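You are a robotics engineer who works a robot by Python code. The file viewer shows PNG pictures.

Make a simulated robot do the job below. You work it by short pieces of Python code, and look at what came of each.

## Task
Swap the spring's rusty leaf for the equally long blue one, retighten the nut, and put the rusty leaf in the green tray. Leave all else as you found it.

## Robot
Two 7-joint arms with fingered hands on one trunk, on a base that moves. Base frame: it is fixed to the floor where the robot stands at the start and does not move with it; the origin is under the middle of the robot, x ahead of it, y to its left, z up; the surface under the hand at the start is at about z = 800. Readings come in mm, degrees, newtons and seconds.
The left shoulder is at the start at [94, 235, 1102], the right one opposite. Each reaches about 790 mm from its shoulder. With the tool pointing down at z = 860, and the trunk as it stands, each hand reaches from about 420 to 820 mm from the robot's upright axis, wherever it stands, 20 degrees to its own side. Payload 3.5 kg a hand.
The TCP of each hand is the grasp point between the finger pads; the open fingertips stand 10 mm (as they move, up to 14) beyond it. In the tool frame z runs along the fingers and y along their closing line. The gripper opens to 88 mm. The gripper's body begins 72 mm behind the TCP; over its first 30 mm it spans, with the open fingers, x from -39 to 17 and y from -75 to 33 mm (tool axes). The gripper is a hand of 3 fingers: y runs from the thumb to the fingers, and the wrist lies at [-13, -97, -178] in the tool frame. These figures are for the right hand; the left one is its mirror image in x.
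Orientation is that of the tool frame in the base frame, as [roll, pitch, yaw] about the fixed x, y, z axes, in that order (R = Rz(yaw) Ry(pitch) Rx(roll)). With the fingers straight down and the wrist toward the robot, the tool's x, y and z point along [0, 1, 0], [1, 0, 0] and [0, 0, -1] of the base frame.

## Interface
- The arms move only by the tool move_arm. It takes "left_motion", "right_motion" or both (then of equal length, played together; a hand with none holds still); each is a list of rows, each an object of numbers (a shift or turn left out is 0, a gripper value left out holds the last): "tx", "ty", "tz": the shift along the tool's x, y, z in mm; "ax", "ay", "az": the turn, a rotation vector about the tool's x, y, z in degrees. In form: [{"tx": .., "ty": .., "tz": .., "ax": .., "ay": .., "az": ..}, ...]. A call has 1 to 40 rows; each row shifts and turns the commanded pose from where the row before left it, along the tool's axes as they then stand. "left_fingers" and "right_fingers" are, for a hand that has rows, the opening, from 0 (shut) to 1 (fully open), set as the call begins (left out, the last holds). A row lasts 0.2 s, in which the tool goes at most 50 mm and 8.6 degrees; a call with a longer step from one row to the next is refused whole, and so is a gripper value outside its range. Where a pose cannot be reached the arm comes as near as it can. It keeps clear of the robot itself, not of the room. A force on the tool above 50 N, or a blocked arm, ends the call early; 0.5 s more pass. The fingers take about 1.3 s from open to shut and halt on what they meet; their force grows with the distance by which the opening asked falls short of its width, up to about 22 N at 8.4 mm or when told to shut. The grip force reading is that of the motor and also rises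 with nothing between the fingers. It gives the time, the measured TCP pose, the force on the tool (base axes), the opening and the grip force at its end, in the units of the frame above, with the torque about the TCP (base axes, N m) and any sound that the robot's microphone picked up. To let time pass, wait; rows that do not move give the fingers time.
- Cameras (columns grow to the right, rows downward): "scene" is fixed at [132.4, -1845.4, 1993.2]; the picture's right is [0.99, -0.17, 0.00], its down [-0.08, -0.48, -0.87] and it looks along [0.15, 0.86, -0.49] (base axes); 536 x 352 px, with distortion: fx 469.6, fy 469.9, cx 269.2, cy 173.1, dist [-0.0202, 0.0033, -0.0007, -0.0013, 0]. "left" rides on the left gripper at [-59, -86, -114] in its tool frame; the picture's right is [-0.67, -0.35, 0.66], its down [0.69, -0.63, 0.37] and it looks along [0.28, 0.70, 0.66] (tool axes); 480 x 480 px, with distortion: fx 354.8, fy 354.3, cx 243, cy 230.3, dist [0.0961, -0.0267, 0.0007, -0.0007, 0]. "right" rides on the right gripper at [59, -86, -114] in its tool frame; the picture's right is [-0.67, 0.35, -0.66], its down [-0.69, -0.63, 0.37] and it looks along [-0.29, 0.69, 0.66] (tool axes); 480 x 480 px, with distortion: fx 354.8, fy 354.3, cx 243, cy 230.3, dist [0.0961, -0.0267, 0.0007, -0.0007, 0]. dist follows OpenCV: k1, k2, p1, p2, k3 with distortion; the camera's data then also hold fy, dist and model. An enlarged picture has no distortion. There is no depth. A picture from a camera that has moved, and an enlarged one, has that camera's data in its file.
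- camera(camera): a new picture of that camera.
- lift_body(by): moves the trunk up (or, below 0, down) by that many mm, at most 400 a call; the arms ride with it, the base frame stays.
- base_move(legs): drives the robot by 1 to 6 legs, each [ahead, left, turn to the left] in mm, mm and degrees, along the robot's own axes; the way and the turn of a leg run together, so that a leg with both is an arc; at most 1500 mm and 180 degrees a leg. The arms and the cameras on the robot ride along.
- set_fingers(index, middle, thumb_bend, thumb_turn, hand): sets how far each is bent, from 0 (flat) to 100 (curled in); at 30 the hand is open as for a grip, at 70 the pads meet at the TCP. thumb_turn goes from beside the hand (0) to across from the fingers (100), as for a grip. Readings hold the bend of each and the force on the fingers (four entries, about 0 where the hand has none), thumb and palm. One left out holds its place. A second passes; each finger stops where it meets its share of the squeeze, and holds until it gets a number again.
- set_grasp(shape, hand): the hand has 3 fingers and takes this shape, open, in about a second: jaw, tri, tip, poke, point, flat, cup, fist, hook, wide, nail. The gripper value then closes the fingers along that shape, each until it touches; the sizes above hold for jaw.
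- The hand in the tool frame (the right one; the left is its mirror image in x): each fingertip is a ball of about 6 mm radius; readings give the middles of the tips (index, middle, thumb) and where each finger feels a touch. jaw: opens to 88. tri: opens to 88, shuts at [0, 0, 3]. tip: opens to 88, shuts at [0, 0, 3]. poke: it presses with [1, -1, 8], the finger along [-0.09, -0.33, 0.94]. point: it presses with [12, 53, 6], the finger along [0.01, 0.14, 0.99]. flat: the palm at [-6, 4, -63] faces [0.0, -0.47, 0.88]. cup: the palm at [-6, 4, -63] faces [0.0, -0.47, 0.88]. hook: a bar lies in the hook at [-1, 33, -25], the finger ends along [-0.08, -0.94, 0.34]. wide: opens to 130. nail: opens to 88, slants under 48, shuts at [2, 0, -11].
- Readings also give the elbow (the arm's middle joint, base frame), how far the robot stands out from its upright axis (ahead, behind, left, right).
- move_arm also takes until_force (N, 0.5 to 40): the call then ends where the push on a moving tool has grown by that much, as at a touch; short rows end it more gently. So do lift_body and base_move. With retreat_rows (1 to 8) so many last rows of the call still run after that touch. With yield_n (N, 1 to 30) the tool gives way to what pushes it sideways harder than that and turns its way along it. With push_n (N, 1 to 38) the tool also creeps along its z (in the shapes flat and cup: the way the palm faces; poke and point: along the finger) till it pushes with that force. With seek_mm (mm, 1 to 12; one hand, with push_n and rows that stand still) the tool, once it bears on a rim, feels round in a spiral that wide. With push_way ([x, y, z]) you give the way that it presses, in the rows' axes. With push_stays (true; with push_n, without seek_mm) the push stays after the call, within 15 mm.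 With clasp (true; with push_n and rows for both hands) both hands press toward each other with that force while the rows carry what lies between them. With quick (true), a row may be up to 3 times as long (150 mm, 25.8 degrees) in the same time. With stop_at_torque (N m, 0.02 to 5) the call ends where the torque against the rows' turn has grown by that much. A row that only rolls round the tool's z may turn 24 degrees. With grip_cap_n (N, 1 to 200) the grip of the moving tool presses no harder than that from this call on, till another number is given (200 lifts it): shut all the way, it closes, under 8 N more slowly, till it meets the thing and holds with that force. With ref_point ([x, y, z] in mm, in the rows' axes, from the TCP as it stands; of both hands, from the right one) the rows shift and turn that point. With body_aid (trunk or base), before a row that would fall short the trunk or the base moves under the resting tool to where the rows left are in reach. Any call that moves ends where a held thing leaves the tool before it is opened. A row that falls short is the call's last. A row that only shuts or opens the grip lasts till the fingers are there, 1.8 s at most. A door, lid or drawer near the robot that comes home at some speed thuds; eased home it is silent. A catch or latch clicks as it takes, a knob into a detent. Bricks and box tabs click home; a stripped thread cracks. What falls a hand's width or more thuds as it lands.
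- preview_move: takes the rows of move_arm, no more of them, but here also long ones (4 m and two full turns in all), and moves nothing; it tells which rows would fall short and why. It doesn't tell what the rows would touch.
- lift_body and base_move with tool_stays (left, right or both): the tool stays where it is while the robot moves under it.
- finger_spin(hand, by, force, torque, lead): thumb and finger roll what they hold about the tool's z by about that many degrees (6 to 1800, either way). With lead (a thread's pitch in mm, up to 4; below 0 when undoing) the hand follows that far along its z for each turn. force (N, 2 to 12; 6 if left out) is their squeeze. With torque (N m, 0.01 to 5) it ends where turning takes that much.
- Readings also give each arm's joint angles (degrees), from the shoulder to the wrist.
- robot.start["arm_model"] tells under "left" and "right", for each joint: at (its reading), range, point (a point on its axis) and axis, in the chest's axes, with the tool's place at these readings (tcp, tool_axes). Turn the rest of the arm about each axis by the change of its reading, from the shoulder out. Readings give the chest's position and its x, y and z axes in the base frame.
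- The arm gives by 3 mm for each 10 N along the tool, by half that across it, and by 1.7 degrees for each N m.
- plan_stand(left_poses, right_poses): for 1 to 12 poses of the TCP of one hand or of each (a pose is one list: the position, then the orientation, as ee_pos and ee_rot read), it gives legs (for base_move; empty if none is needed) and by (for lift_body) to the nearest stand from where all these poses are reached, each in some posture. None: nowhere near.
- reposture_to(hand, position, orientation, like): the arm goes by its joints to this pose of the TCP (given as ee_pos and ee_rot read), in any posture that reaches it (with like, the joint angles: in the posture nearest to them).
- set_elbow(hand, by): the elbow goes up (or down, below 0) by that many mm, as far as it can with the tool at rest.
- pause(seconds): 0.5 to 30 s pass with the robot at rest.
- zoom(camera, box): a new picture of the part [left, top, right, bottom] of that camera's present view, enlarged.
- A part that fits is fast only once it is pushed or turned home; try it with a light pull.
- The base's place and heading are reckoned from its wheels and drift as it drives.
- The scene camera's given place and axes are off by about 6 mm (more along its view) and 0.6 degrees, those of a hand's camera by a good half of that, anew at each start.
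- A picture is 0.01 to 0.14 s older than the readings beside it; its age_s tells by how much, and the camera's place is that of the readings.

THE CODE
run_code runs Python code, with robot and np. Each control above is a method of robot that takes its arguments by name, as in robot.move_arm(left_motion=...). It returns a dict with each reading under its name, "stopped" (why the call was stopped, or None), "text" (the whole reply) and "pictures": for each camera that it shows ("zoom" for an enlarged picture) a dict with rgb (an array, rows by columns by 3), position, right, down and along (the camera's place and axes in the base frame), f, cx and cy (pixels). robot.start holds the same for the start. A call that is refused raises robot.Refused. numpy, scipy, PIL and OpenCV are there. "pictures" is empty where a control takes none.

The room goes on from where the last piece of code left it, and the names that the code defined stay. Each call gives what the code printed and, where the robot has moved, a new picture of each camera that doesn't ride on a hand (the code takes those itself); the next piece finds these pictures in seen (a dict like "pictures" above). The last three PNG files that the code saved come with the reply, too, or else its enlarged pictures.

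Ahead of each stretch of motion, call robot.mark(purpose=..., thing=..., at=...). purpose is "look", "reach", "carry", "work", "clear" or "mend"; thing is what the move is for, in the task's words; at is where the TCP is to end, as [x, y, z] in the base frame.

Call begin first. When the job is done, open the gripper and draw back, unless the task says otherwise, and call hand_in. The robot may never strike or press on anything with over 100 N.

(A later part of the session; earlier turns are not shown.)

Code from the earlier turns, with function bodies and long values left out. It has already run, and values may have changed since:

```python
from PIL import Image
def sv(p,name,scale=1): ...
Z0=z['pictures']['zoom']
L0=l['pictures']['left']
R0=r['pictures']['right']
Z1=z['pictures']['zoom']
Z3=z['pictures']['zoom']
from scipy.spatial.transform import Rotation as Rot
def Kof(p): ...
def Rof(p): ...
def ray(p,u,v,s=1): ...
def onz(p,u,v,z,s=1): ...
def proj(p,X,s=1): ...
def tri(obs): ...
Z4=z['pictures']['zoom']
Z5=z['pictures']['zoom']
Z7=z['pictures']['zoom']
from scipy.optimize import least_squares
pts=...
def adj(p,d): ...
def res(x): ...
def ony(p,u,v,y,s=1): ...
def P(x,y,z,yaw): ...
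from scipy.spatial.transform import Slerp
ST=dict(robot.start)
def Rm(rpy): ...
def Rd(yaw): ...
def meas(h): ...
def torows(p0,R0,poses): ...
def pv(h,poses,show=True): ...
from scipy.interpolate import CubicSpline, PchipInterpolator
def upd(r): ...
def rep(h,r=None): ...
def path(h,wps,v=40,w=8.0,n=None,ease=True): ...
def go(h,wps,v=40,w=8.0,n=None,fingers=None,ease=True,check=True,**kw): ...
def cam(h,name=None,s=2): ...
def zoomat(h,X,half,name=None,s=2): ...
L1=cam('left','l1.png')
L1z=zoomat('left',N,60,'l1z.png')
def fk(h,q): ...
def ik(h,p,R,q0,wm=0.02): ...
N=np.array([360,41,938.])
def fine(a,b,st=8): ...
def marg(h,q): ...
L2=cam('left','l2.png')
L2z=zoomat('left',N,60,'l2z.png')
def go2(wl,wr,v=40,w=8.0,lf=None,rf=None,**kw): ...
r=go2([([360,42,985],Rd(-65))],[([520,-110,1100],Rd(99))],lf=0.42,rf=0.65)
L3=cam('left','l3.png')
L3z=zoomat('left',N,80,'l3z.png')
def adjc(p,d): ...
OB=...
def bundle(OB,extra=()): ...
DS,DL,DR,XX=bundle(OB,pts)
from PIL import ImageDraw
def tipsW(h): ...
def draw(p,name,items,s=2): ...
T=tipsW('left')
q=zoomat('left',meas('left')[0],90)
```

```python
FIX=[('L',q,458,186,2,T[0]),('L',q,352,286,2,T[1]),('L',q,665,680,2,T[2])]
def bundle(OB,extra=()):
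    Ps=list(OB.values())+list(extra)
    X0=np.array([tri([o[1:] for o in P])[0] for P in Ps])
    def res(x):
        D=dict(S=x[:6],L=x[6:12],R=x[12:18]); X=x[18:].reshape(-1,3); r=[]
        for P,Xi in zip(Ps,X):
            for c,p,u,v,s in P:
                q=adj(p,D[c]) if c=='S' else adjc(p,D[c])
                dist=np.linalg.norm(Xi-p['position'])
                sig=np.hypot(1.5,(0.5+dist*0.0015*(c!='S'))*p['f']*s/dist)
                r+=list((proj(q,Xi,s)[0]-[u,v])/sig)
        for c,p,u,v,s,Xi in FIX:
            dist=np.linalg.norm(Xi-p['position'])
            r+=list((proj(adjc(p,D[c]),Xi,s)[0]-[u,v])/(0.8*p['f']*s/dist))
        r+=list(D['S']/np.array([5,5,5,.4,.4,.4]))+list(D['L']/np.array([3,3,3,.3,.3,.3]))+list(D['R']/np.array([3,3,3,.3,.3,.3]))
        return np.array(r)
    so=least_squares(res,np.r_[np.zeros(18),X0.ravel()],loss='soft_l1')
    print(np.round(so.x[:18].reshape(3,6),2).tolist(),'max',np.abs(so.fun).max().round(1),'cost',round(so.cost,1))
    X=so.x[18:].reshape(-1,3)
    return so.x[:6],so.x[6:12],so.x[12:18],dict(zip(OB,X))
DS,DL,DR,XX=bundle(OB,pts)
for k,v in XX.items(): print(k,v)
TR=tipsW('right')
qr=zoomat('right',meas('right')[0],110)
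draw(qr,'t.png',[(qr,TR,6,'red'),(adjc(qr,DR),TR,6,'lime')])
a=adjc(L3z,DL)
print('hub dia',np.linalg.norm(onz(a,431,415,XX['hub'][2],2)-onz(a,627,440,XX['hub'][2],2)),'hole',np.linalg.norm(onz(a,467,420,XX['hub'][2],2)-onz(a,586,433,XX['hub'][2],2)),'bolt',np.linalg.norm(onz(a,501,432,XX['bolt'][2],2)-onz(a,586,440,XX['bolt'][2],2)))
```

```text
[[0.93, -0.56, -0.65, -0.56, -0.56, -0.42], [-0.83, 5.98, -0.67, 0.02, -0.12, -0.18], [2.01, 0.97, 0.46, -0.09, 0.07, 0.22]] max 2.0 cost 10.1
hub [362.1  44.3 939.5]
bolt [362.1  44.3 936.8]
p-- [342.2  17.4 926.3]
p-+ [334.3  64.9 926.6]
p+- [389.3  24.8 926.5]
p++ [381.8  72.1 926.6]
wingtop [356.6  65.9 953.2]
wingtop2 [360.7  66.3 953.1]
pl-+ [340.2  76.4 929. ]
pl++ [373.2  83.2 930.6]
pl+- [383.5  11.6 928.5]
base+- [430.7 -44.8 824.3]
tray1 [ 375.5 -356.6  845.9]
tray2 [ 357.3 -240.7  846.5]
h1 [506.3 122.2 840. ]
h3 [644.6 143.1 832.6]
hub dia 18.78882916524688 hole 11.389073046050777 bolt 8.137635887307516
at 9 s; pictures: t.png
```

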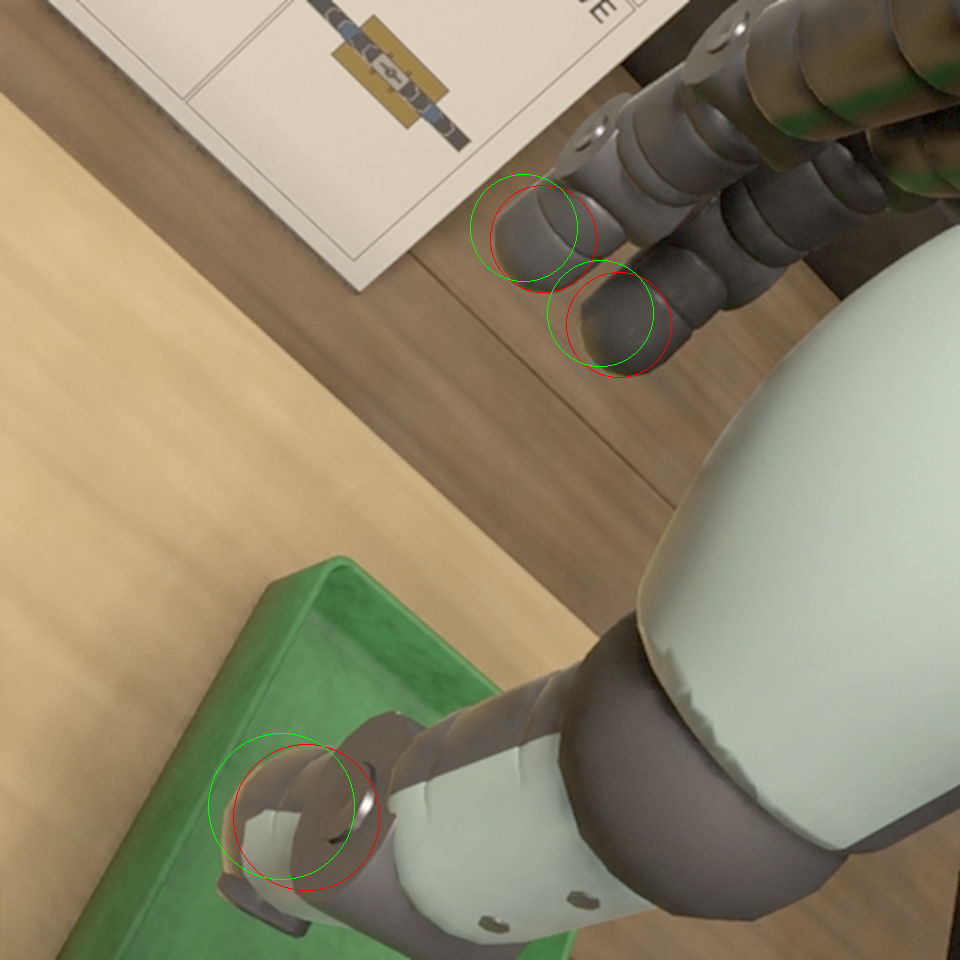

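```python
FIX+=[('R',qr,548,238,2,TR[0]),('R',qr,632,323,2,TR[1]),('R',qr,298,815,2,TR[2])]
DS,DL,DR,XX=bundle(OB,pts); print(XX['hub'])
NC=XX['hub'][:2].copy(); OFF=np.array([1.8,0,0])
def nutpose(yaw,z): 
    R=Rd(yaw); return (np.r_[NC,z]-R.apply(OFF),R)
robot.mark(purpose='reach',thing='nut',at=[float(x) for x in nutpose(-65,940.5)[0]])
r=go('left',[nutpose(-65,940.5)],v=15,fingers=0.34,until_force=3)
print(r['left_fingertips'])
L4z=zoomat('left',np.r_[NC,940],80)
draw(L4z,'t.png',[(adjc(L4z,DL),tipsW('left'),6,'lime'),(adjc(L4z,DL),np.array([XX[k] for k in ('hub','p--','p-+','p+-','p++','wingtop','wingtop2')]),0.1,'red')])
```

```text
[[2.05, 0.62, -1.5, -0.55, -0.55, -0.4], [-0.66, 5.79, -0.59, -0.05, -0.15, -0.21], [-0.62, 0.23, 1.21, -0.07, 0.23, 0.23]] max 1.9 cost 12.9
[362.2  44.5 939.6]
left t 11.2 stop None pos [361.8, 46.0, 941.5] rot [179.9, 0.2, -65.2] F [-0.6, -0.4, -0.6] T [-0.01, -0.01, 0.01] w 31.2 g 0.0 ff [0.1, 0.2, 0.1, 0.0, 0.0, 0.0]
[[-4.9, 20.8, 3.2], [9.1, 21.8, 2.8], [0.0, -21.0, 2.5]]
at 11 s; pictures: scene, t.png
```

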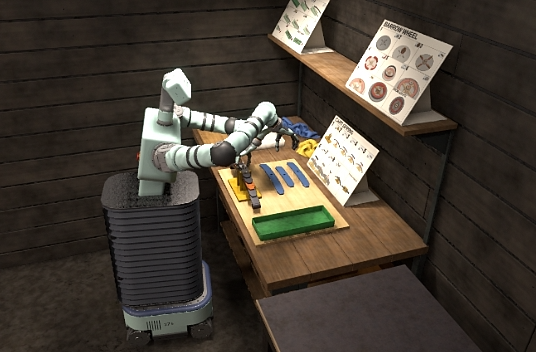

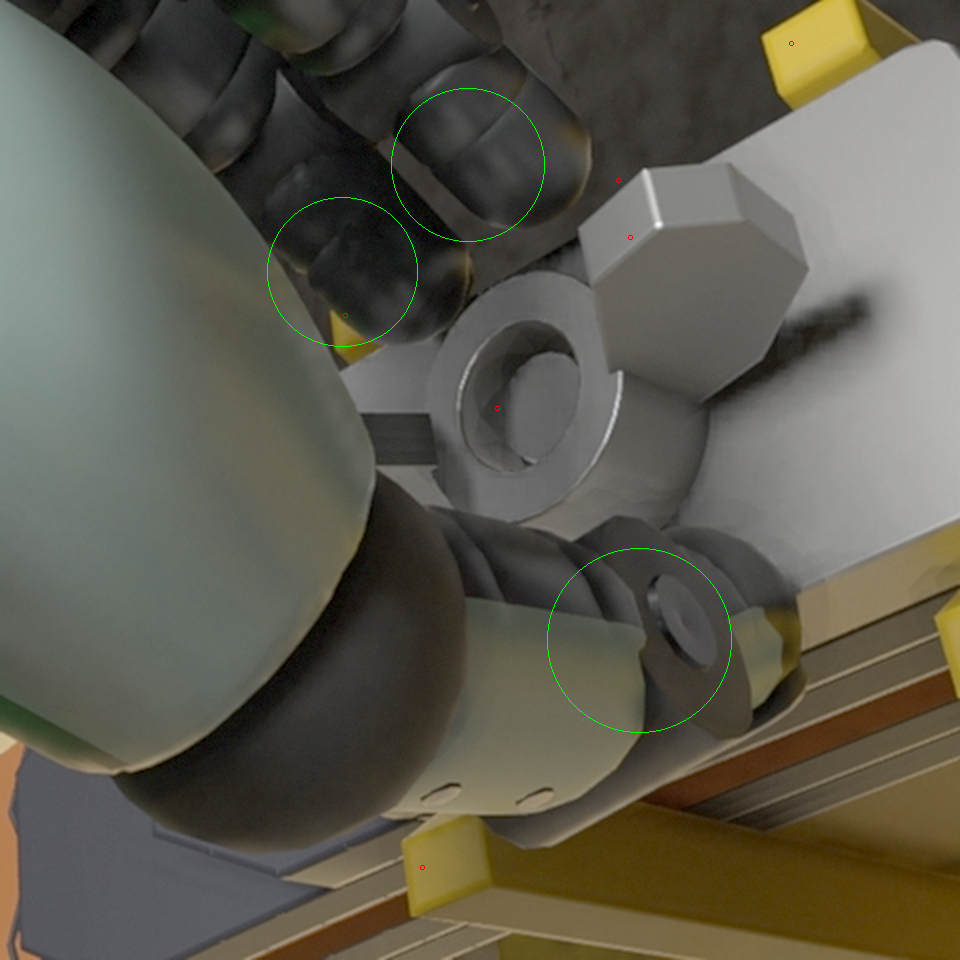

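```python
r=robot.camera(camera='left'); print(r['text']); print([k for k in r])
p,R=meas('left'); print(R.inv().apply(r['pictures']['left']['position']-p), R.inv().apply(L4z['position']-p))
print({k:v for k,v in L4z.items() if k!='rgb'}); print({k:v for k,v in q.items() if k!='rgb'})
L4=r['pictures']['left']
draw(L4,'t.png',[(adjc(L4,DL),tipsW('left'),6,'lime'),(adjc(L4,DL),np.array([XX[k] for k in ('hub','p--','p-+','p+-','p++','wingtop','wingtop2')]),0.1,'red')])
```

```text
taken
['stopped', 'text', 'taken', 'pictures']
[ -61.2  -85.1 -113.4] [ -61.2  -85.1 -113.4]
{'position': array([ 413.7,  137. , 1055. ]), 'right': array([ 0. ,  0.8, -0.7]), 'down': array([ 0.9, -0.4, -0.4]), 'along': array([-0.5, -0.5, -0.7]), 'f': 1069.3, 'cx': 216.0, 'cy': 27.3, 'age_s': 0.031}
{'position': array([ 412.2,  130.9, 1101. ]), 'right': array([ 0. ,  0.8, -0.7]), 'down': array([ 0.9, -0.4, -0.4]), 'along': array([-0.5, -0.6, -0.7]), 'f': 952.2, 'cx': 197.6, 'cy': 59.1, 'age_s': 0.021}
at 11 s; pictures: t.png
```

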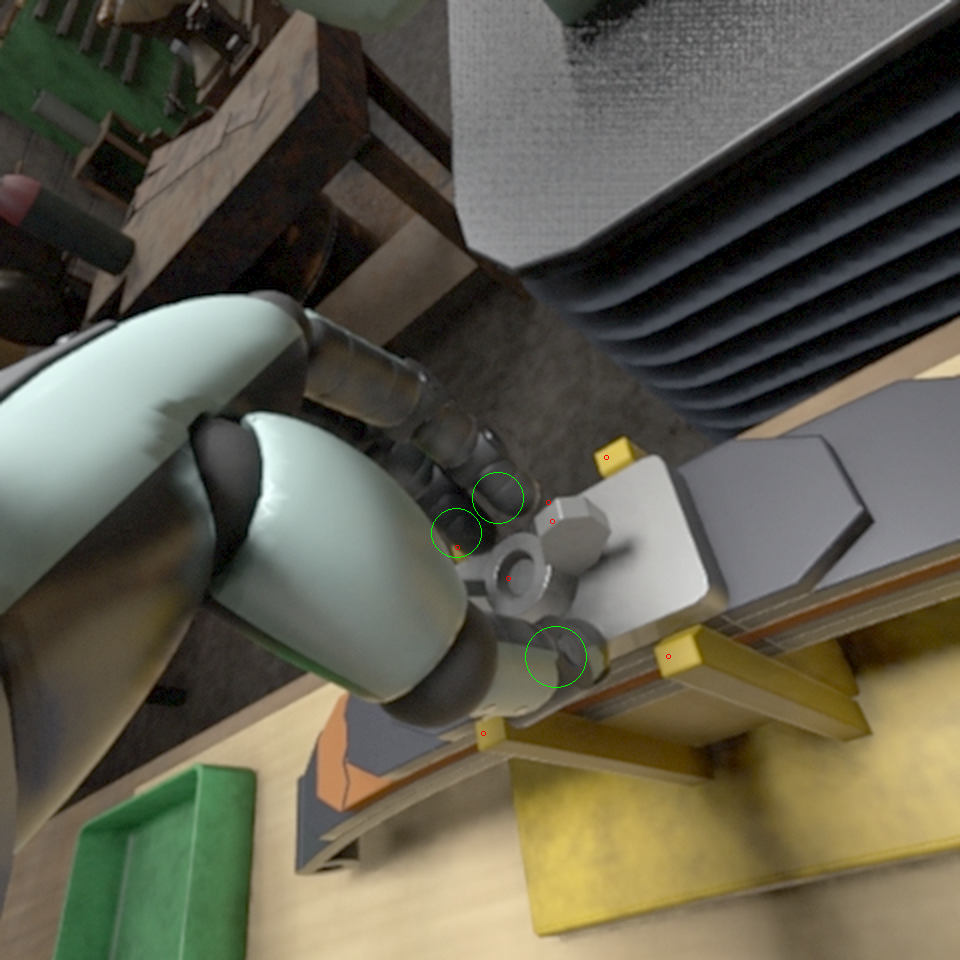

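```python
def fresh(h=None):
    r=upd(robot.pause(seconds=0.5))
    if h: rep(h,r)
    return r
r=fresh('left'); print(r['left_fingertips'])
L4b=cam('left'); p,R=meas('left'); print(R.inv().apply(L4b['position']-p), L4b['position'])
OB['hub'].append(('L',L4z,522,396,2)); OB['p-+'].append(('L',L4z,816,48,2)); OB['p+-'].append(('L',L4z,447,866,2)); OB['p++'].append(('L',L4,676,655,2))
OB['wingtop'].append(('L',L4z,645,169,2)); OB['wingtop2'].append(('L',L4z,659,227,2)); OB['base+-'].append(('L',L4,537,936,2)); OB['pl++'].append(('L',L4,716,592,2)); OB['pl-+'].append(('L',L4,656,453,2))
OB['tray1'].append(('L',L4,82,830,2)); OB['tray2'].append(('L',L4,199,765,2))
DS,DL,DR,XX=bundle(OB,pts)
for k,v in XX.items(): print(k,v)
print(R.inv().apply(XX['hub']-p))
draw(L4z,'t.png',[(adjc(L4z,DL),tipsW('left'),6,'lime'),(adjc(L4z,DL),np.array([XX[k] for k in ('hub','p--','p-+','p+-','p++','wingtop','wingtop2')]),0.1,'red')])
```

```text
left t 11.7 stop None pos [361.8, 46.1, 941.5] rot [180.0, 0.2, -65.2] F [0.2, -0.2, 0.8] T [-0.02, -0.02, 0.01] w 31.2 g 0.1 ff [0.1, 0.1, 0.1, 0.0, 0.0, 0.0]
[[-4.9, 20.8, 3.2], [9.1, 21.8, 2.8], [0.0, -21.0, 2.5]]
[ -61.2  -85.4 -113.4] [ 413.8  137.1 1055.1]
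[[2.06, -0.69, -1.62, -0.61, -0.66, -0.33], [-1.45, 6.04, -1.28, -0.13, 0.04, -0.26], [-0.77, 0.04, 1.69, -0.18, 0.27, 0.11]] max 2.0 cost 25.4
hub [361.9  43.9 937.3]
bolt [362.1  43.4 934.8]
p-- [342.2  16.4 924.3]
p-+ [334.2  64.6 924.3]
p+- [389.6  24.4 924.2]
p++ [381.9  71.9 924.2]
wingtop [356.4  66.1 952.2]
wingtop2 [360.6  66.5 951.9]
pl-+ [340.   76.8 928. ]
pl++ [373.2  83.3 928.6]
pl+- [383.8  10.1 925.9]
base+- [431.3 -44.8 821.8]
tray1 [ 376.5 -356.6  843.2]
tray2 [ 357.7 -241.5  844.2]
h1 [506.7 122.9 837.4]
h3 [644.6 143.  830.8]
[2.1 0.8 4.1]
at 12 s; pictures: scene, t.png
```

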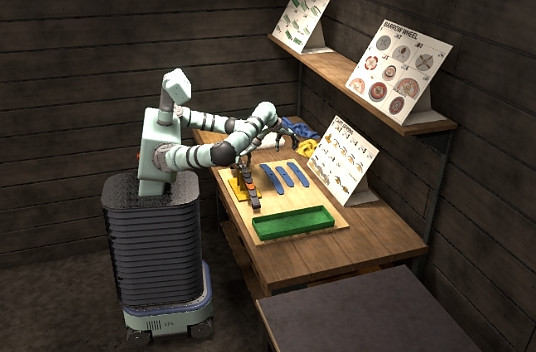

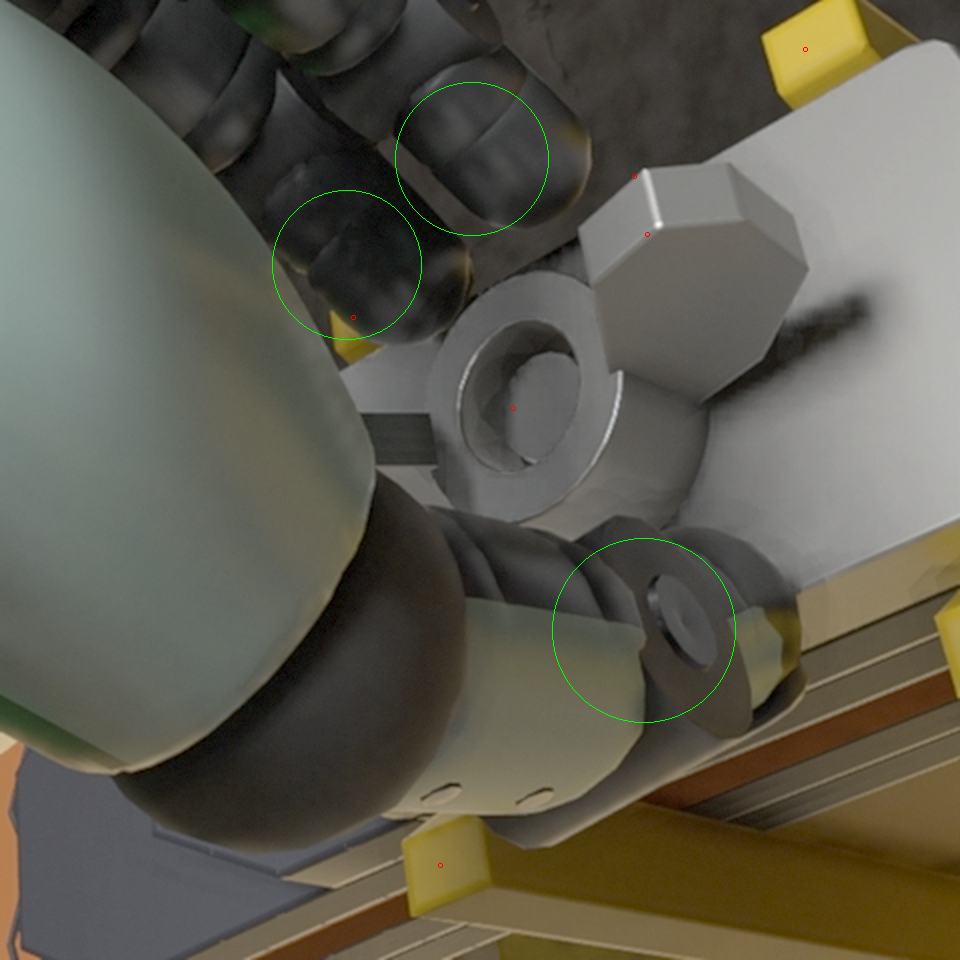

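```python
def TP(p,r): return (np.array(p,float),Rm(r))
tl={'0':TP([447.6,296.4,1154.8],[-179.9,0.1,90.1]),'1':TP([403.3,163.0,1085.9],[-179.9,-0.4,15.0]),'2':TP([403.7,165.6,1086.4],[-179.9,-0.2,14.9]),
    '3':TP([360.5,41.3,984.7],[-180,0.1,-64.6]),'4':TP([361.8,46.05,941.5],[179.95,0.2,-65.2])}
tr={'0':TP([540.3,-87,1099.5],[-179.8,0,90]),'3':TP([519.6,-112.1,1101.9],[179.8,-0.2,98.8])}
groups=[('left','l0',tl['0'],[L0,Z5,Z7]),('left','l1',tl['1'],[L1,L1z]),('left','l2',tl['2'],[L2,L2z]),('left','l3',tl['3'],[L3,L3z,q]),('left','l4',tl['4'],[L4,L4z,L4b]),
        ('right','r0',tr['0'],[R0,Z3]),('right','r3',tr['3'],[qr])]
mr={'left':[],'right':[]}
for h,key,(p,R),ps in groups:
    for x in ps: x['tool']=(p,R); x['hand']=h; x['key']=key
    x=ps[0]; M=R.inv()*Rot.from_matrix(Rof(x)); mr[h].append(M)
    print(key,R.inv().apply(x['position']-p),np.round(np.degrees(M.as_rotvec()),2).tolist())
MOUNT={'left':(np.array([-59,-86,-114.]),Rot.concatenate(mr['left']).mean()),'right':(np.array([59,-86,-114.]),Rot.concatenate(mr['right']).mean())}
DM={'left':np.zeros(6),'right':np.zeros(6)}; DP={}
def C(x,D=None,dp=None,tool=None):
    if 'hand' not in x: return adj(x,DS if D is None else D)
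    h=x['hand']; D=DM[h] if D is None else D
    p,R=tool or x['tool']
    if tool is None:
        dp=DP.get(x['key'],np.zeros(6)) if dp is None else dp
        p=p+dp[:3]; R=Rot.from_rotvec(np.radians(dp[3:]))*R
    mp,mR=MOUNT[h]; o=dict(x)
    o['position']=p+R.apply(mp+mR.apply(D[:3])); M=(R*mR*Rot.from_rotvec(np.radians(D[3:]))).as_matrix()
    o['right'],o['down'],o['along']=M.T; return o
I0=(np.zeros(3),Rot.identity())
FIX=[(q,458,186,2,[-4.6,23.8,3.7]),(q,352,286,2,[8.9,23.6,3.2]),(q,665,680,2,[-0.5,-25.2,2.4]),
     (L4z,513,152,2,[-4.9,20.8,3.2]),(L4z,393,268,2,[9.1,21.8,2.8]),(L4z,707,620,2,[0,-21,2.5]),
     (qr,548,238,2,[4.8,34.8,3.9]),(qr,632,323,2,[-8.5,33.4,3.5]),(qr,298,815,2,[0,-34.5,2.8])]
OB={k:[o[1:] for o in v] for k,v in OB.items()}; pts=[[o[1:] for o in v] for v in pts]
def pj(p,X,s):
    c=(X-p['position']); x=c@p['right']/(c@p['along']); y=c@p['down']/(c@p['along'])
    if 'dist' in p:
        k1,k2,p1,p2,k3=p['dist']; r2=x*x+y*y; g=1+k1*r2+k2*r2*r2
        x,y=x*g+2*p1*x*y+p2*(r2+2*x*x),y*g+p1*(r2+2*y*y)+2*p2*x*y
    return (np.array([p['f']*x+p['cx'],p.get('fy',p['f'])*y+p['cy']])+.5)*s-.5
def bundle():
    global DS,XX
    Ps=list(OB.values())+pts
    keys=sorted({o[0]['key'] for P in Ps for o in P if 'key' in o[0]})
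    X0=np.array([tri([(C(o[0]),)+tuple(o[1:]) for o in P])[0] for P in Ps]); nk=len(keys)
    def res(x):
        D={'s':x[:6],'left':x[6:12],'right':x[12:18]}; dps=dict(zip(keys,x[18:18+6*nk].reshape(-1,6))); X=x[18+6*nk:].reshape(-1,3); r=[]; cache={}
        for P,Xi in zip(Ps,X):
            for p,u,v,s in P:
                if id(p) not in cache: cache[id(p)]=C(p,D[p.get('hand','s')],dps.get(p.get('key')))
                dist=np.linalg.norm(Xi-p['position'])
                r+=list((pj(cache[id(p)],Xi,s)-[u,v])/np.hypot(1.5,0.3*p['f']*s/dist))
        for p,u,v,s,Xi in FIX:
            r+=list((pj(C(p,D[p['hand']],tool=I0),np.array(Xi),s)-[u,v])/(0.8*p['f']*s/150))
        r+=list(D['s']/np.array([5,5,5,.4,.4,.4]))+list(D['left']/np.array([3,3,3,.3,.3,.3]))+list(D['right']/np.array([3,3,3,.3,.3,.3]))
        for k in keys: r+=list(dps[k]/(np.array([1.5,1.5,.7,.2,.2,.25]) if k in('l0','l1','r0') else np.array([.7,.7,.7,.2,.2,.2])))
        return np.array(r)
    so=least_squares(res,np.r_[DS,DM['left'],DM['right'],np.array([DP.get(k,np.zeros(6)) for k in keys]).ravel(),X0.ravel()],loss='soft_l1',max_nfev=25)
    x=so.x; DS=x[:6]; DM['left']=x[6:12]; DM['right']=x[12:18]; DP.update(zip(keys,x[18:18+6*nk].reshape(-1,6)))
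    XX=dict(zip(OB,x[18+6*nk:].reshape(-1,3)))
    print(np.round(x[:18].reshape(3,6),2).tolist(),'max',np.abs(so.fun).max().round(1),'cost',round(so.cost,1)); print({k:np.round(v,1).tolist() for k,v in DP.items()})
bundle()
for k,v in XX.items(): print(k,v)
c4=C(L4z,tool=I0); cw=C(L4z)
print('hub in tool',Rof(c4)@(Rof(cw).T@(XX['hub']-cw['position']))+c4['position'])
```

```text
l0 [ -60.3  -86.3 -114.6] [-41.67, -47.06, -130.73]
l1 [ -57.6  -84.9 -114.1] [-41.46, -46.91, -130.88]
l2 [ -58.5  -84.9 -114.1] [-41.57, -46.78, -131.09]
l3 [ -59.   -85.1 -116.2] [-41.59, -46.86, -130.64]
l4 [ -61.2  -85.2 -113.4] [-41.57, -46.84, -130.78]
r0 [  59.8  -86.3 -112.9] [-41.62, 47.0, 130.77]
r3 [  59.5  -85.9 -112.2] [-41.65, 46.93, 130.79]
[[2.08, 0.96, -0.39, -0.56, -0.39, -0.5], [-3.19, 4.55, -0.28, -0.14, -0.01, -0.16], [-1.14, 0.63, 1.53, -0.0, -0.08, 0.19]] max 1.6 cost 20.9
{'l0': [-0.6, -0.1, 0.1, -0.0, -0.0, 0.0], 'l2': [0.1, -0.1, -0.1, 0.0, 0.1, 0.2], 'l3': [0.1, -0.2, 0.5, -0.0, -0.0, -0.1], 'l4': [-0.1, 0.6, -0.7, -0.0, 0.0, 0.0], 'r0': [0.2, -0.7, 0.1, 0.1, -0.0, -0.2]}
hub [362.3  43.8 940.5]
bolt [362.5  44.  938.1]
p-- [342.5  16.8 927. ]
p-+ [334.9  64.1 927.4]
p+- [389.7  24.1 927.1]
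p++ [382.2  71.3 927.4]
wingtop [357.   65.5 954.7]
wingtop2 [361.1  65.9 954.5]
pl-+ [340.6  75.9 930.4]
pl++ [373.6  82.6 931.7]
pl+- [383.8  11.8 930.2]
base+- [430.7 -45.1 824.7]
tray1 [ 376.4 -356.   845.8]
tray2 [ 357.6 -240.4  846.6]
h1 [506.8 121.6 840.4]
h3 [645.2 143.6 831.9]
hub in tool [2.8 0.6 0.3]
at 12 s; pictures: none, as the robot has not moved
```

```python
CMD={'left':(np.array([361.7,46.4,940.9]),Rm([180,0.1,-65.1])),'right':(np.array([519.8,-111.5,1101.3]),Rm([179.9,-0.1,98.9]))}
def cmd(h): return CMD[h]
def path(h,wps,v=40,w=8.0,n=None,ease=True):
    p0,R0=cmd(h)
    ps=[p0]+[np.array(p,float) for p,_ in wps]; Rs=[R0]+[R for _,R in wps]
    seg=[max(np.linalg.norm(ps[i+1]-ps[i])/v,np.degrees((Rs[i].inv()*Rs[i+1]).magnitude())/w,1e-3) for i in range(len(wps))]
    t=np.r_[0,np.cumsum(seg)]
    f=PchipInterpolator(t,np.array(ps)) if len(ps)>2 else (lambda s: np.array([np.interp(s,t,np.array(ps)[:,k]) for k in range(3)]).T)
    sl=Slerp(t,Rot.concatenate(Rs))
    m=n or max(1,int(np.ceil(t[-1]))+(1 if ease and t[-1]>1 else 0))
    while True:
        st=np.ones(m)
        if ease and m>2: st[0]=st[-1]=.5
        s=np.clip(np.cumsum(st)/st.sum()*t[-1],0,t[-1])
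        rows=torows(p0,R0,list(zip(f(s),[sl(x) for x in s])))
        if all(np.linalg.norm([r['tx'],r['ty'],r['tz']])<49 and np.linalg.norm([r['ax'],r['ay'],r['az']])<8.5 for r in rows): return rows
        m+=1
def integ(h,rows,ref=None):
    p,R=CMD[h]; ref=np.zeros(3) if ref is None else np.array(ref,float)
    for r in rows:
        c=p+R.apply(ref)+R.apply([r.get('tx',0),r.get('ty',0),r.get('tz',0)])
        R=R*Rot.from_rotvec(np.radians([r.get('ax',0),r.get('ay',0),r.get('az',0)])); p=c-R.apply(ref)
    return p,R
LOG=[]
def mv(h,rows,fingers=None,resync=False,**kw):
    a={h+'_motion':rows}
    if fingers is not None: a[h+'_fingers']=fingers
    r=upd(robot.move_arm(**a,**kw)); LOG.append(r['text'])
    if r['stopped'] or resync or 'fell short' in r['text']: CMD[h]=meas(h)
    else: CMD[h]=integ(h,rows,kw.get('ref_point'))
    rep(h,r); pm,Rm_=meas(h)
    print('   meas-cmd',pm-CMD[h][0],np.degrees((Rm_*CMD[h][1].inv()).as_rotvec()),'joints',r[h+'_joint angles'])
    ex=[l for l in r['text'].split('\n') if not l.startswith(('left_','right_','time','trunk','robot x','stands','chest','left joints','right joints'))]
    if ex: print('   ',ex)
    return r
def go(h,wps,v=40,w=8.0,n=None,fingers=None,ease=True,check=True,**kw):
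    rows=path(h,wps,v,w,n,ease)
    if check:
        t=robot.preview_move(**{h+'_motion':rows})['text']
        if 'every row is in reach' not in t: raise RuntimeError(t)
    return mv(h,rows,fingers,**kw)
def go2(wl,wr,v=40,w=8.0,lf=None,rf=None,**kw):
    n=max(len(path('left',wl,v,w)),len(path('right',wr,v,w)))
    a=dict(left_motion=path('left',wl,v,w,n),right_motion=path('right',wr,v,w,n))
    assert len(a['left_motion'])==len(a['right_motion'])
    t=robot.preview_move(**a)['text']
    if 'fall short' in t: raise RuntimeError(t)
    if lf is not None: a['left_fingers']=lf
    if rf is not None: a['right_fingers']=rf
    r=upd(robot.move_arm(**a,**kw)); LOG.append(r['text'])
    for h in('left','right'):
        CMD[h]=meas(h) if r['stopped'] else integ(h,a[h+'_motion']); rep(h,r); print('   meas-cmd',meas(h)[0]-CMD[h][0])
    return r
nk=[10]
def tag(p,h):
    if h!='scene':
        p['hand']=h; p['tool']=meas(h); p['key']=h[0]+'_'+str(ST[h+'_ee_pos'])
    return p
def cam(h,name=None,s=2):
    p=tag(robot.camera(camera=h)['pictures'][h],h)
    if name: sv(p,name,s)
    return p
def zoomat(h,X,half,name=None,s=2):
    p=cam(h); u,v=proj(C(p),X)[0]
    H,W=p['rgb'].shape[:2]; hx=half*W/H if h=='scene' else half
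    u=np.clip(u,hx,W-hx); v=np.clip(v,half,H-half)
    q=tag(robot.zoom(camera=h,box=[int(u-hx),int(v-half),int(u+hx),int(v+half)])['pictures']['zoom'],h)
    if name: sv(q,name,s)
    return q
robot.mark(purpose='reach',thing='nut',at=[361.6,45.5,940.3])
r=mv('left',[dict(tx=0.8,ty=0.5,tz=0.6),{},{},{}],fingers=0.0)
print(r['text'])
L5z=zoomat('left',XX['hub'],80,'t.png')
```

```text
left t 13.0 stop None pos [360.2, 45.4, 942.2] rot [179.9, 0.1, -65.2] F [-2.8, -1.3, 1.8] T [-0.01, 0.03, -0.01] w 20.9 g 15.3 ff [0.0, 2.9, 0.0, 0.0, 0.0, 0.0]
   meas-cmd [-1.4 -0.1  1.9] [-0.   0.1 -0.1] joints [83.8, 19.0, -45.2, 83.3, 154.9, -132.5, -22.9]
time: 13.0
left_ee_pos: [360.2, 45.4, 942.2]
left_ee_rot: [179.9, 0.1, -65.2]
left_wrist_force: [-2.8, -1.3, 1.8]
left_mean force: [-0.95, -0.5, 1.17]
left_torque: [-0.01, 0.03, -0.01]
left_width: 20.9
left_gripper_force: 15.3
left_shape: jaw
left_bend: [62.0, 66.0, 57.0, 100.0]
left_finger forces: [0.0, 2.9, 0.0, 0.0, 0.0, 0.0]
left_fingertips: [[-5.0, 15.2, 3.3], [9.4, 9.2, 3.3], [-0.6, -19.5, 2.3]]
left_touch: [-, [6.0, 8.3, 7.1], -]
left_joint angles: [83.8, 19.0, -45.2, 83.3, 154.9, -132.5, -22.9]
left_elbow: [339.1, 321.3, 1019.5]
right_ee_pos: [519.5, -112.3, 1102.0]
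right_ee_rot: [179.8, -0.3, 98.8]
right_wrist_force: [0.1, -0.2, 0.4]
right_mean force: [-0.09, -0.08, 0.29]
right_torque: [0.05, -0.04, 0.03]
right_width: 58.7
right_gripper_force: 0.0
right_shape: jaw
right_bend: [44.0, 44.0, 43.0, 99.0]
right_finger forces: [0.1, 0.0, 0.0, 0.0, 0.0, 0.1]
right_fingertips: [[4.8, 34.8, 3.9], [-8.5, 33.4, 3.5], [0.0, -34.5, 2.8]]
right_joint angles: [114.3, 76.0, -75.3, 102.4, -118.5, 87.2, -158.8]
right_elbow: [234.1, -345.8, 1220.4]
left joints allow a turn about the tool's z of: [10.0, -200.0]
trunk travel left (down, up): [-174.0, 280.0]
robot x, y, heading: [-51.3, 88.7, 0.4]
stands out: [630.0, 263.0, 308.0, 511.0]
chest position: [-13.4, 88.9, 1093.2]
chest axes: [[0.9776, 0.0021, -0.2106], [-0.0019, 1.0, 0.0012], [0.2106, -0.0007, 0.9776]]
at 13 s; pictures: scene, t.png
```

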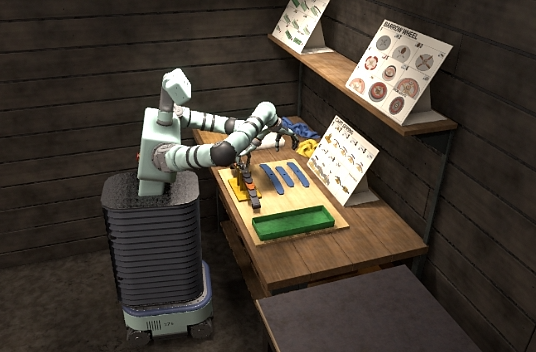

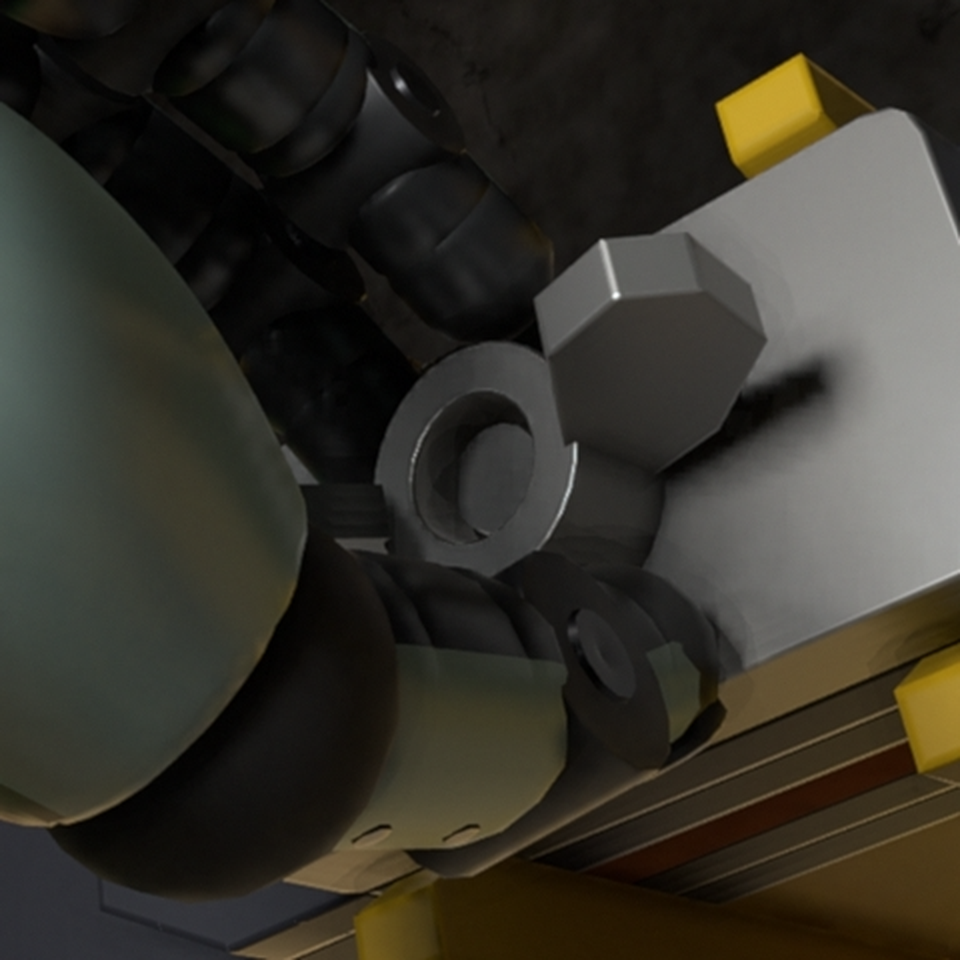

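```python
r=fresh('left'); print(r['left_fingertips'],r.get('left_touch'),r['left_bend'])
S5=zoomat('scene',XX['hub'],20,'s.png',2.5)
L5z=zoomat('left',XX['hub'],80)
draw(L5z,'t.png',[(C(L5z),tipsW('left'),6,'lime'),(C(L5z),np.array([XX[k] for k in ('hub','p--','p-+','p+-','p++','wingtop','wingtop2')]),0.1,'red')])
```

```text
left t 13.6 stop None pos [361.8, 45.9, 940.3] rot [179.9, 0.2, -65.2] F [0.5, 0.9, 0.3] T [0.0, -0.03, 0.01] w 13.8 g 15.4 ff [5.8, 4.4, 0.0, 0.1, 12.3, 0.0]
[[-6.0, 10.0, 1.3], [10.2, 9.3, 3.4], [0.7, -12.4, 2.6]] [[-3.1, 7.0, 2.2], [8.7, 6.3, 2.9], [-0.3, -9.1, 1.6]] [68.0, 68.0, 62.0, 100.0]
at 14 s; pictures: scene, s.png, t.png
```

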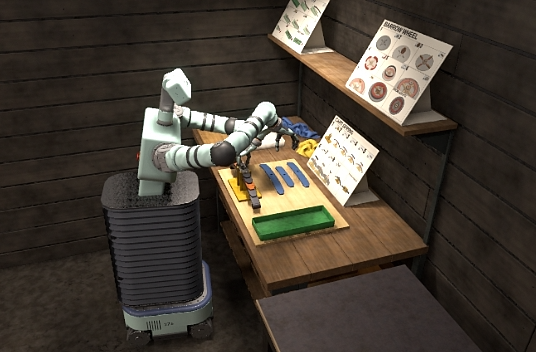

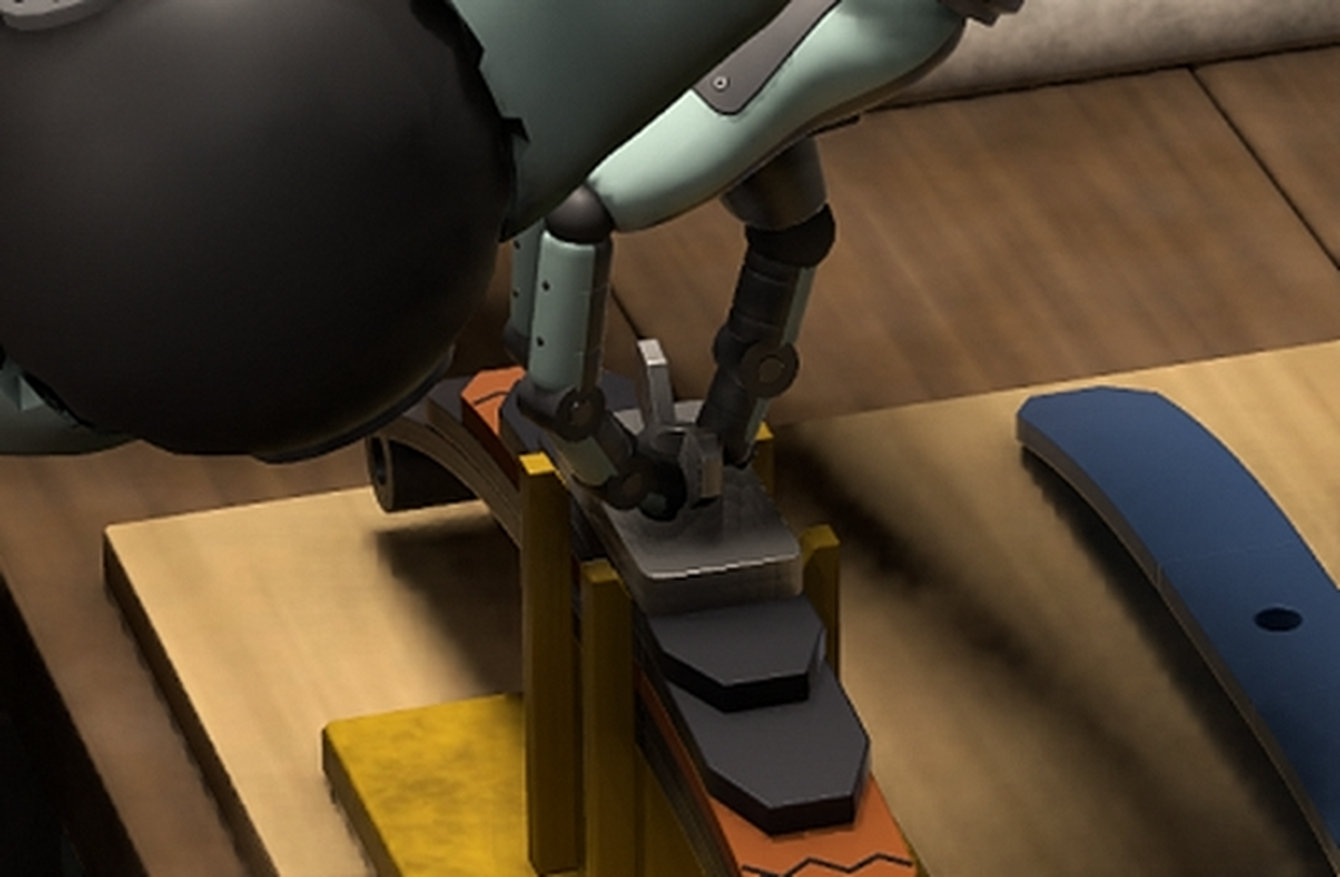

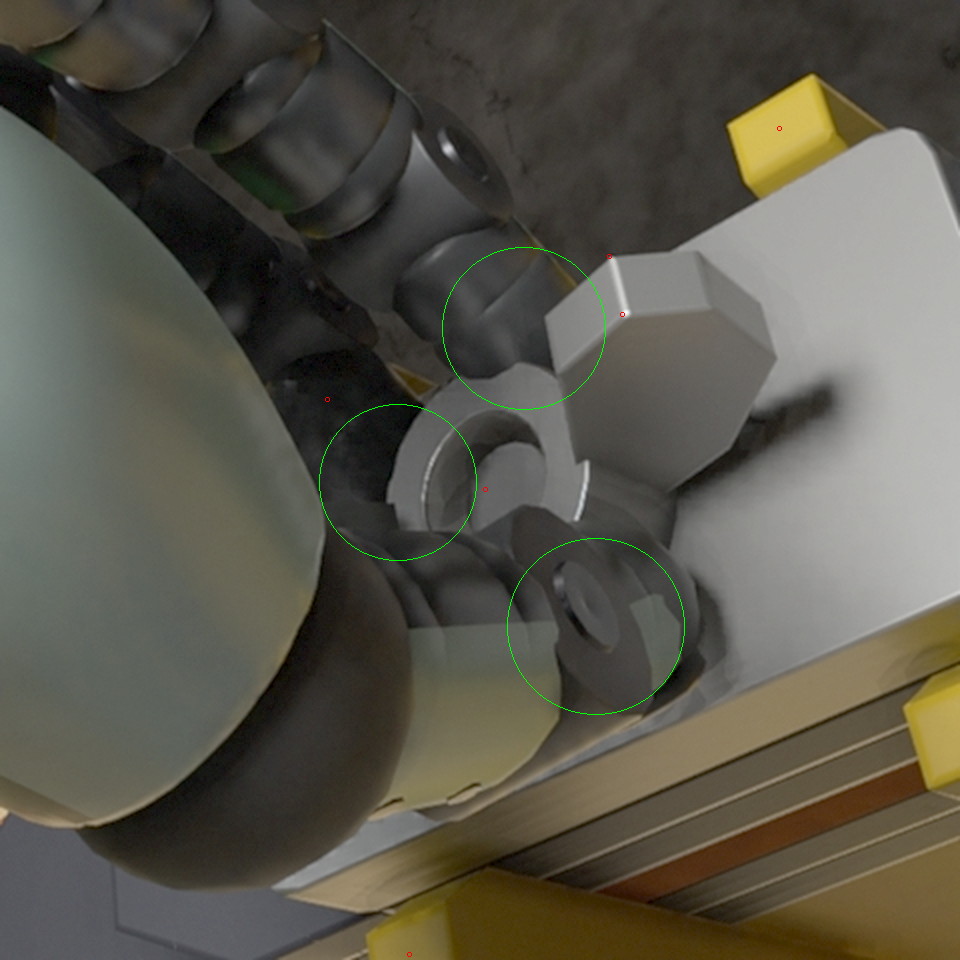

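```python
REF=[2.2,-0.4,0]
robot.mark(purpose='work',thing='nut',at=[361.6,45.5,941])
r=mv('left',[dict(az=-3)]+[dict(az=-6,tz=-0.03)]*7,ref_point=REF,stop_at_torque=1.5)
print(r['left_fingertips'],r.get('left_touch'))
L6z=zoomat('left',XX['hub'],90)
draw(L6z,'t.png',[(C(L6z),np.array([XX[k] for k in ('hub','p--','p-+','p+-','p++','wingtop','wingtop2')]),0.1,'red')])
S5=zoomat('scene',XX['hub'],20,'s.png',2)
```

```text
left t 15.7 stop None pos [360.4, 44.4, 942.2] rot [-180.0, -0.1, -20.3] F [-1.2, 0.9, 1.9] T [-0.01, -0.01, -0.01] w 12.3 g 21.7 ff [10.3, 6.4, 0.1, 0.0, 16.2, 0.0]
   meas-cmd [-0.3  0.4  1.7] [-0.1 -0.1 -0.2] joints [73.0, 24.6, -38.0, 103.4, 122.6, -109.2, 7.1]
[[-4.0, 10.5, 2.2], [9.6, 8.0, 2.7], [-0.3, -14.1, 3.1]] [[-3.1, 7.4, 3.2], [8.4, 5.6, 4.8], [-0.5, -8.7, 1.7]]
at 16 s; pictures: scene, t.png, s.png
```

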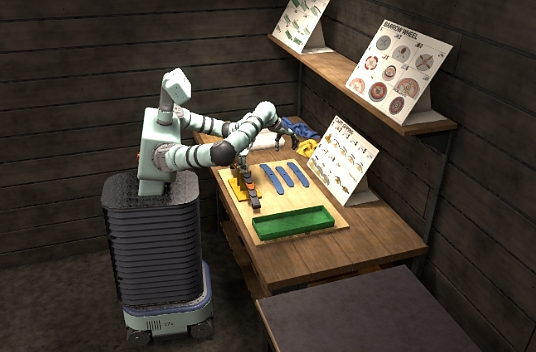

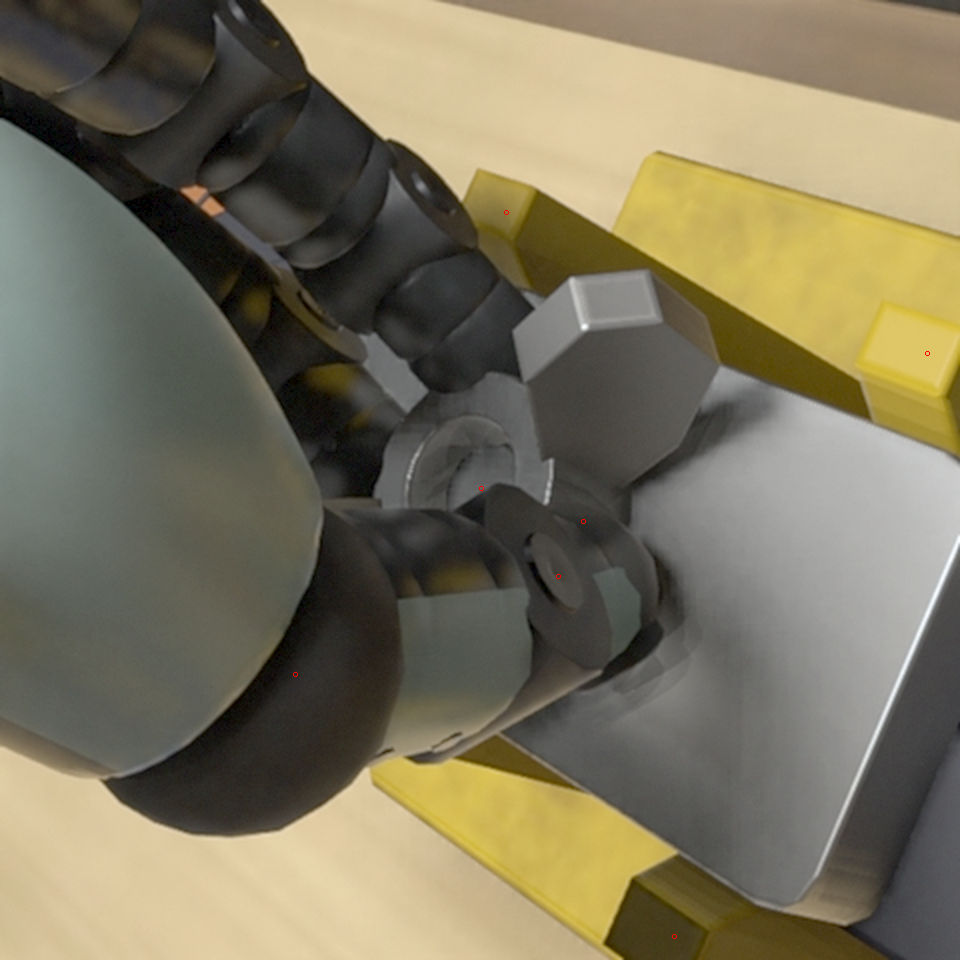

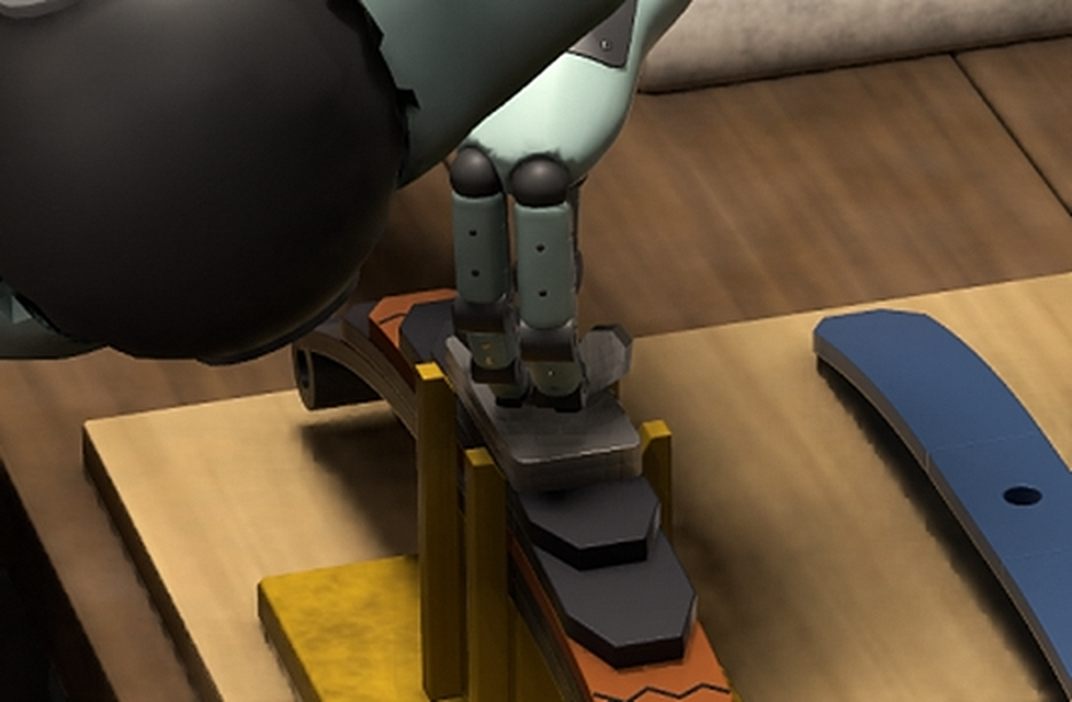

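```python
def yawof(h): return CMD[h][1].as_euler('xyz',degrees=True)[2]
def turnrows(deg,dz,step=8.4):
    n=int(np.ceil(abs(deg)/step))+1; st=np.ones(n); st[0]=st[-1]=.5; st/=st.sum()
    return [dict(az=float(-deg*s),tz=float(-dz*s)) for s in st]
rows=turnrows(135,0.9)
print(robot.preview_move(left_motion=rows)['text'])
r=mv('left',rows,ref_point=REF,stop_at_torque=1.0)
print(r['left_fingertips'],r.get('left_touch'))
L7z=zoomat('left',XX['hub'],90)
draw(L7z,'t.png',[(C(L7z),np.array([XX[k] for k in ('hub','p--','p-+','p+-','p++')]),0.1,'red')])
L7=cam('left','l7.png')
```

```text
every row is in reach
left fingertips at the last pose, as now bent (base frame): [[371.0, 45.0, 940.0], [364.0, 57.0, 939.0], [349.0, 38.0, 940.0]]
left t 19.8 stop None pos [363.9, 42.8, 941.4] rot [179.9, -0.1, 114.5] F [-0.5, -0.3, -0.2] T [0.0, 0.02, -0.03] w 12.3 g 20.0 ff [12.1, 10.0, 0.1, 0.0, 17.1, 0.0]
   meas-cmd [-0.3  1.  -0. ] [ 0.  -0.1 -0.4] joints [127.1, 23.7, -93.7, 111.2, 117.9, -110.6, 173.2]
[[-5.2, 9.5, 1.9], [10.1, 9.0, 2.7], [-1.5, -11.4, 1.1]] [[-2.8, 6.8, 2.4], [7.6, 7.2, 3.8], [-0.1, -9.5, 0.6]]
at 20 s; pictures: scene, t.png, l7.png
```

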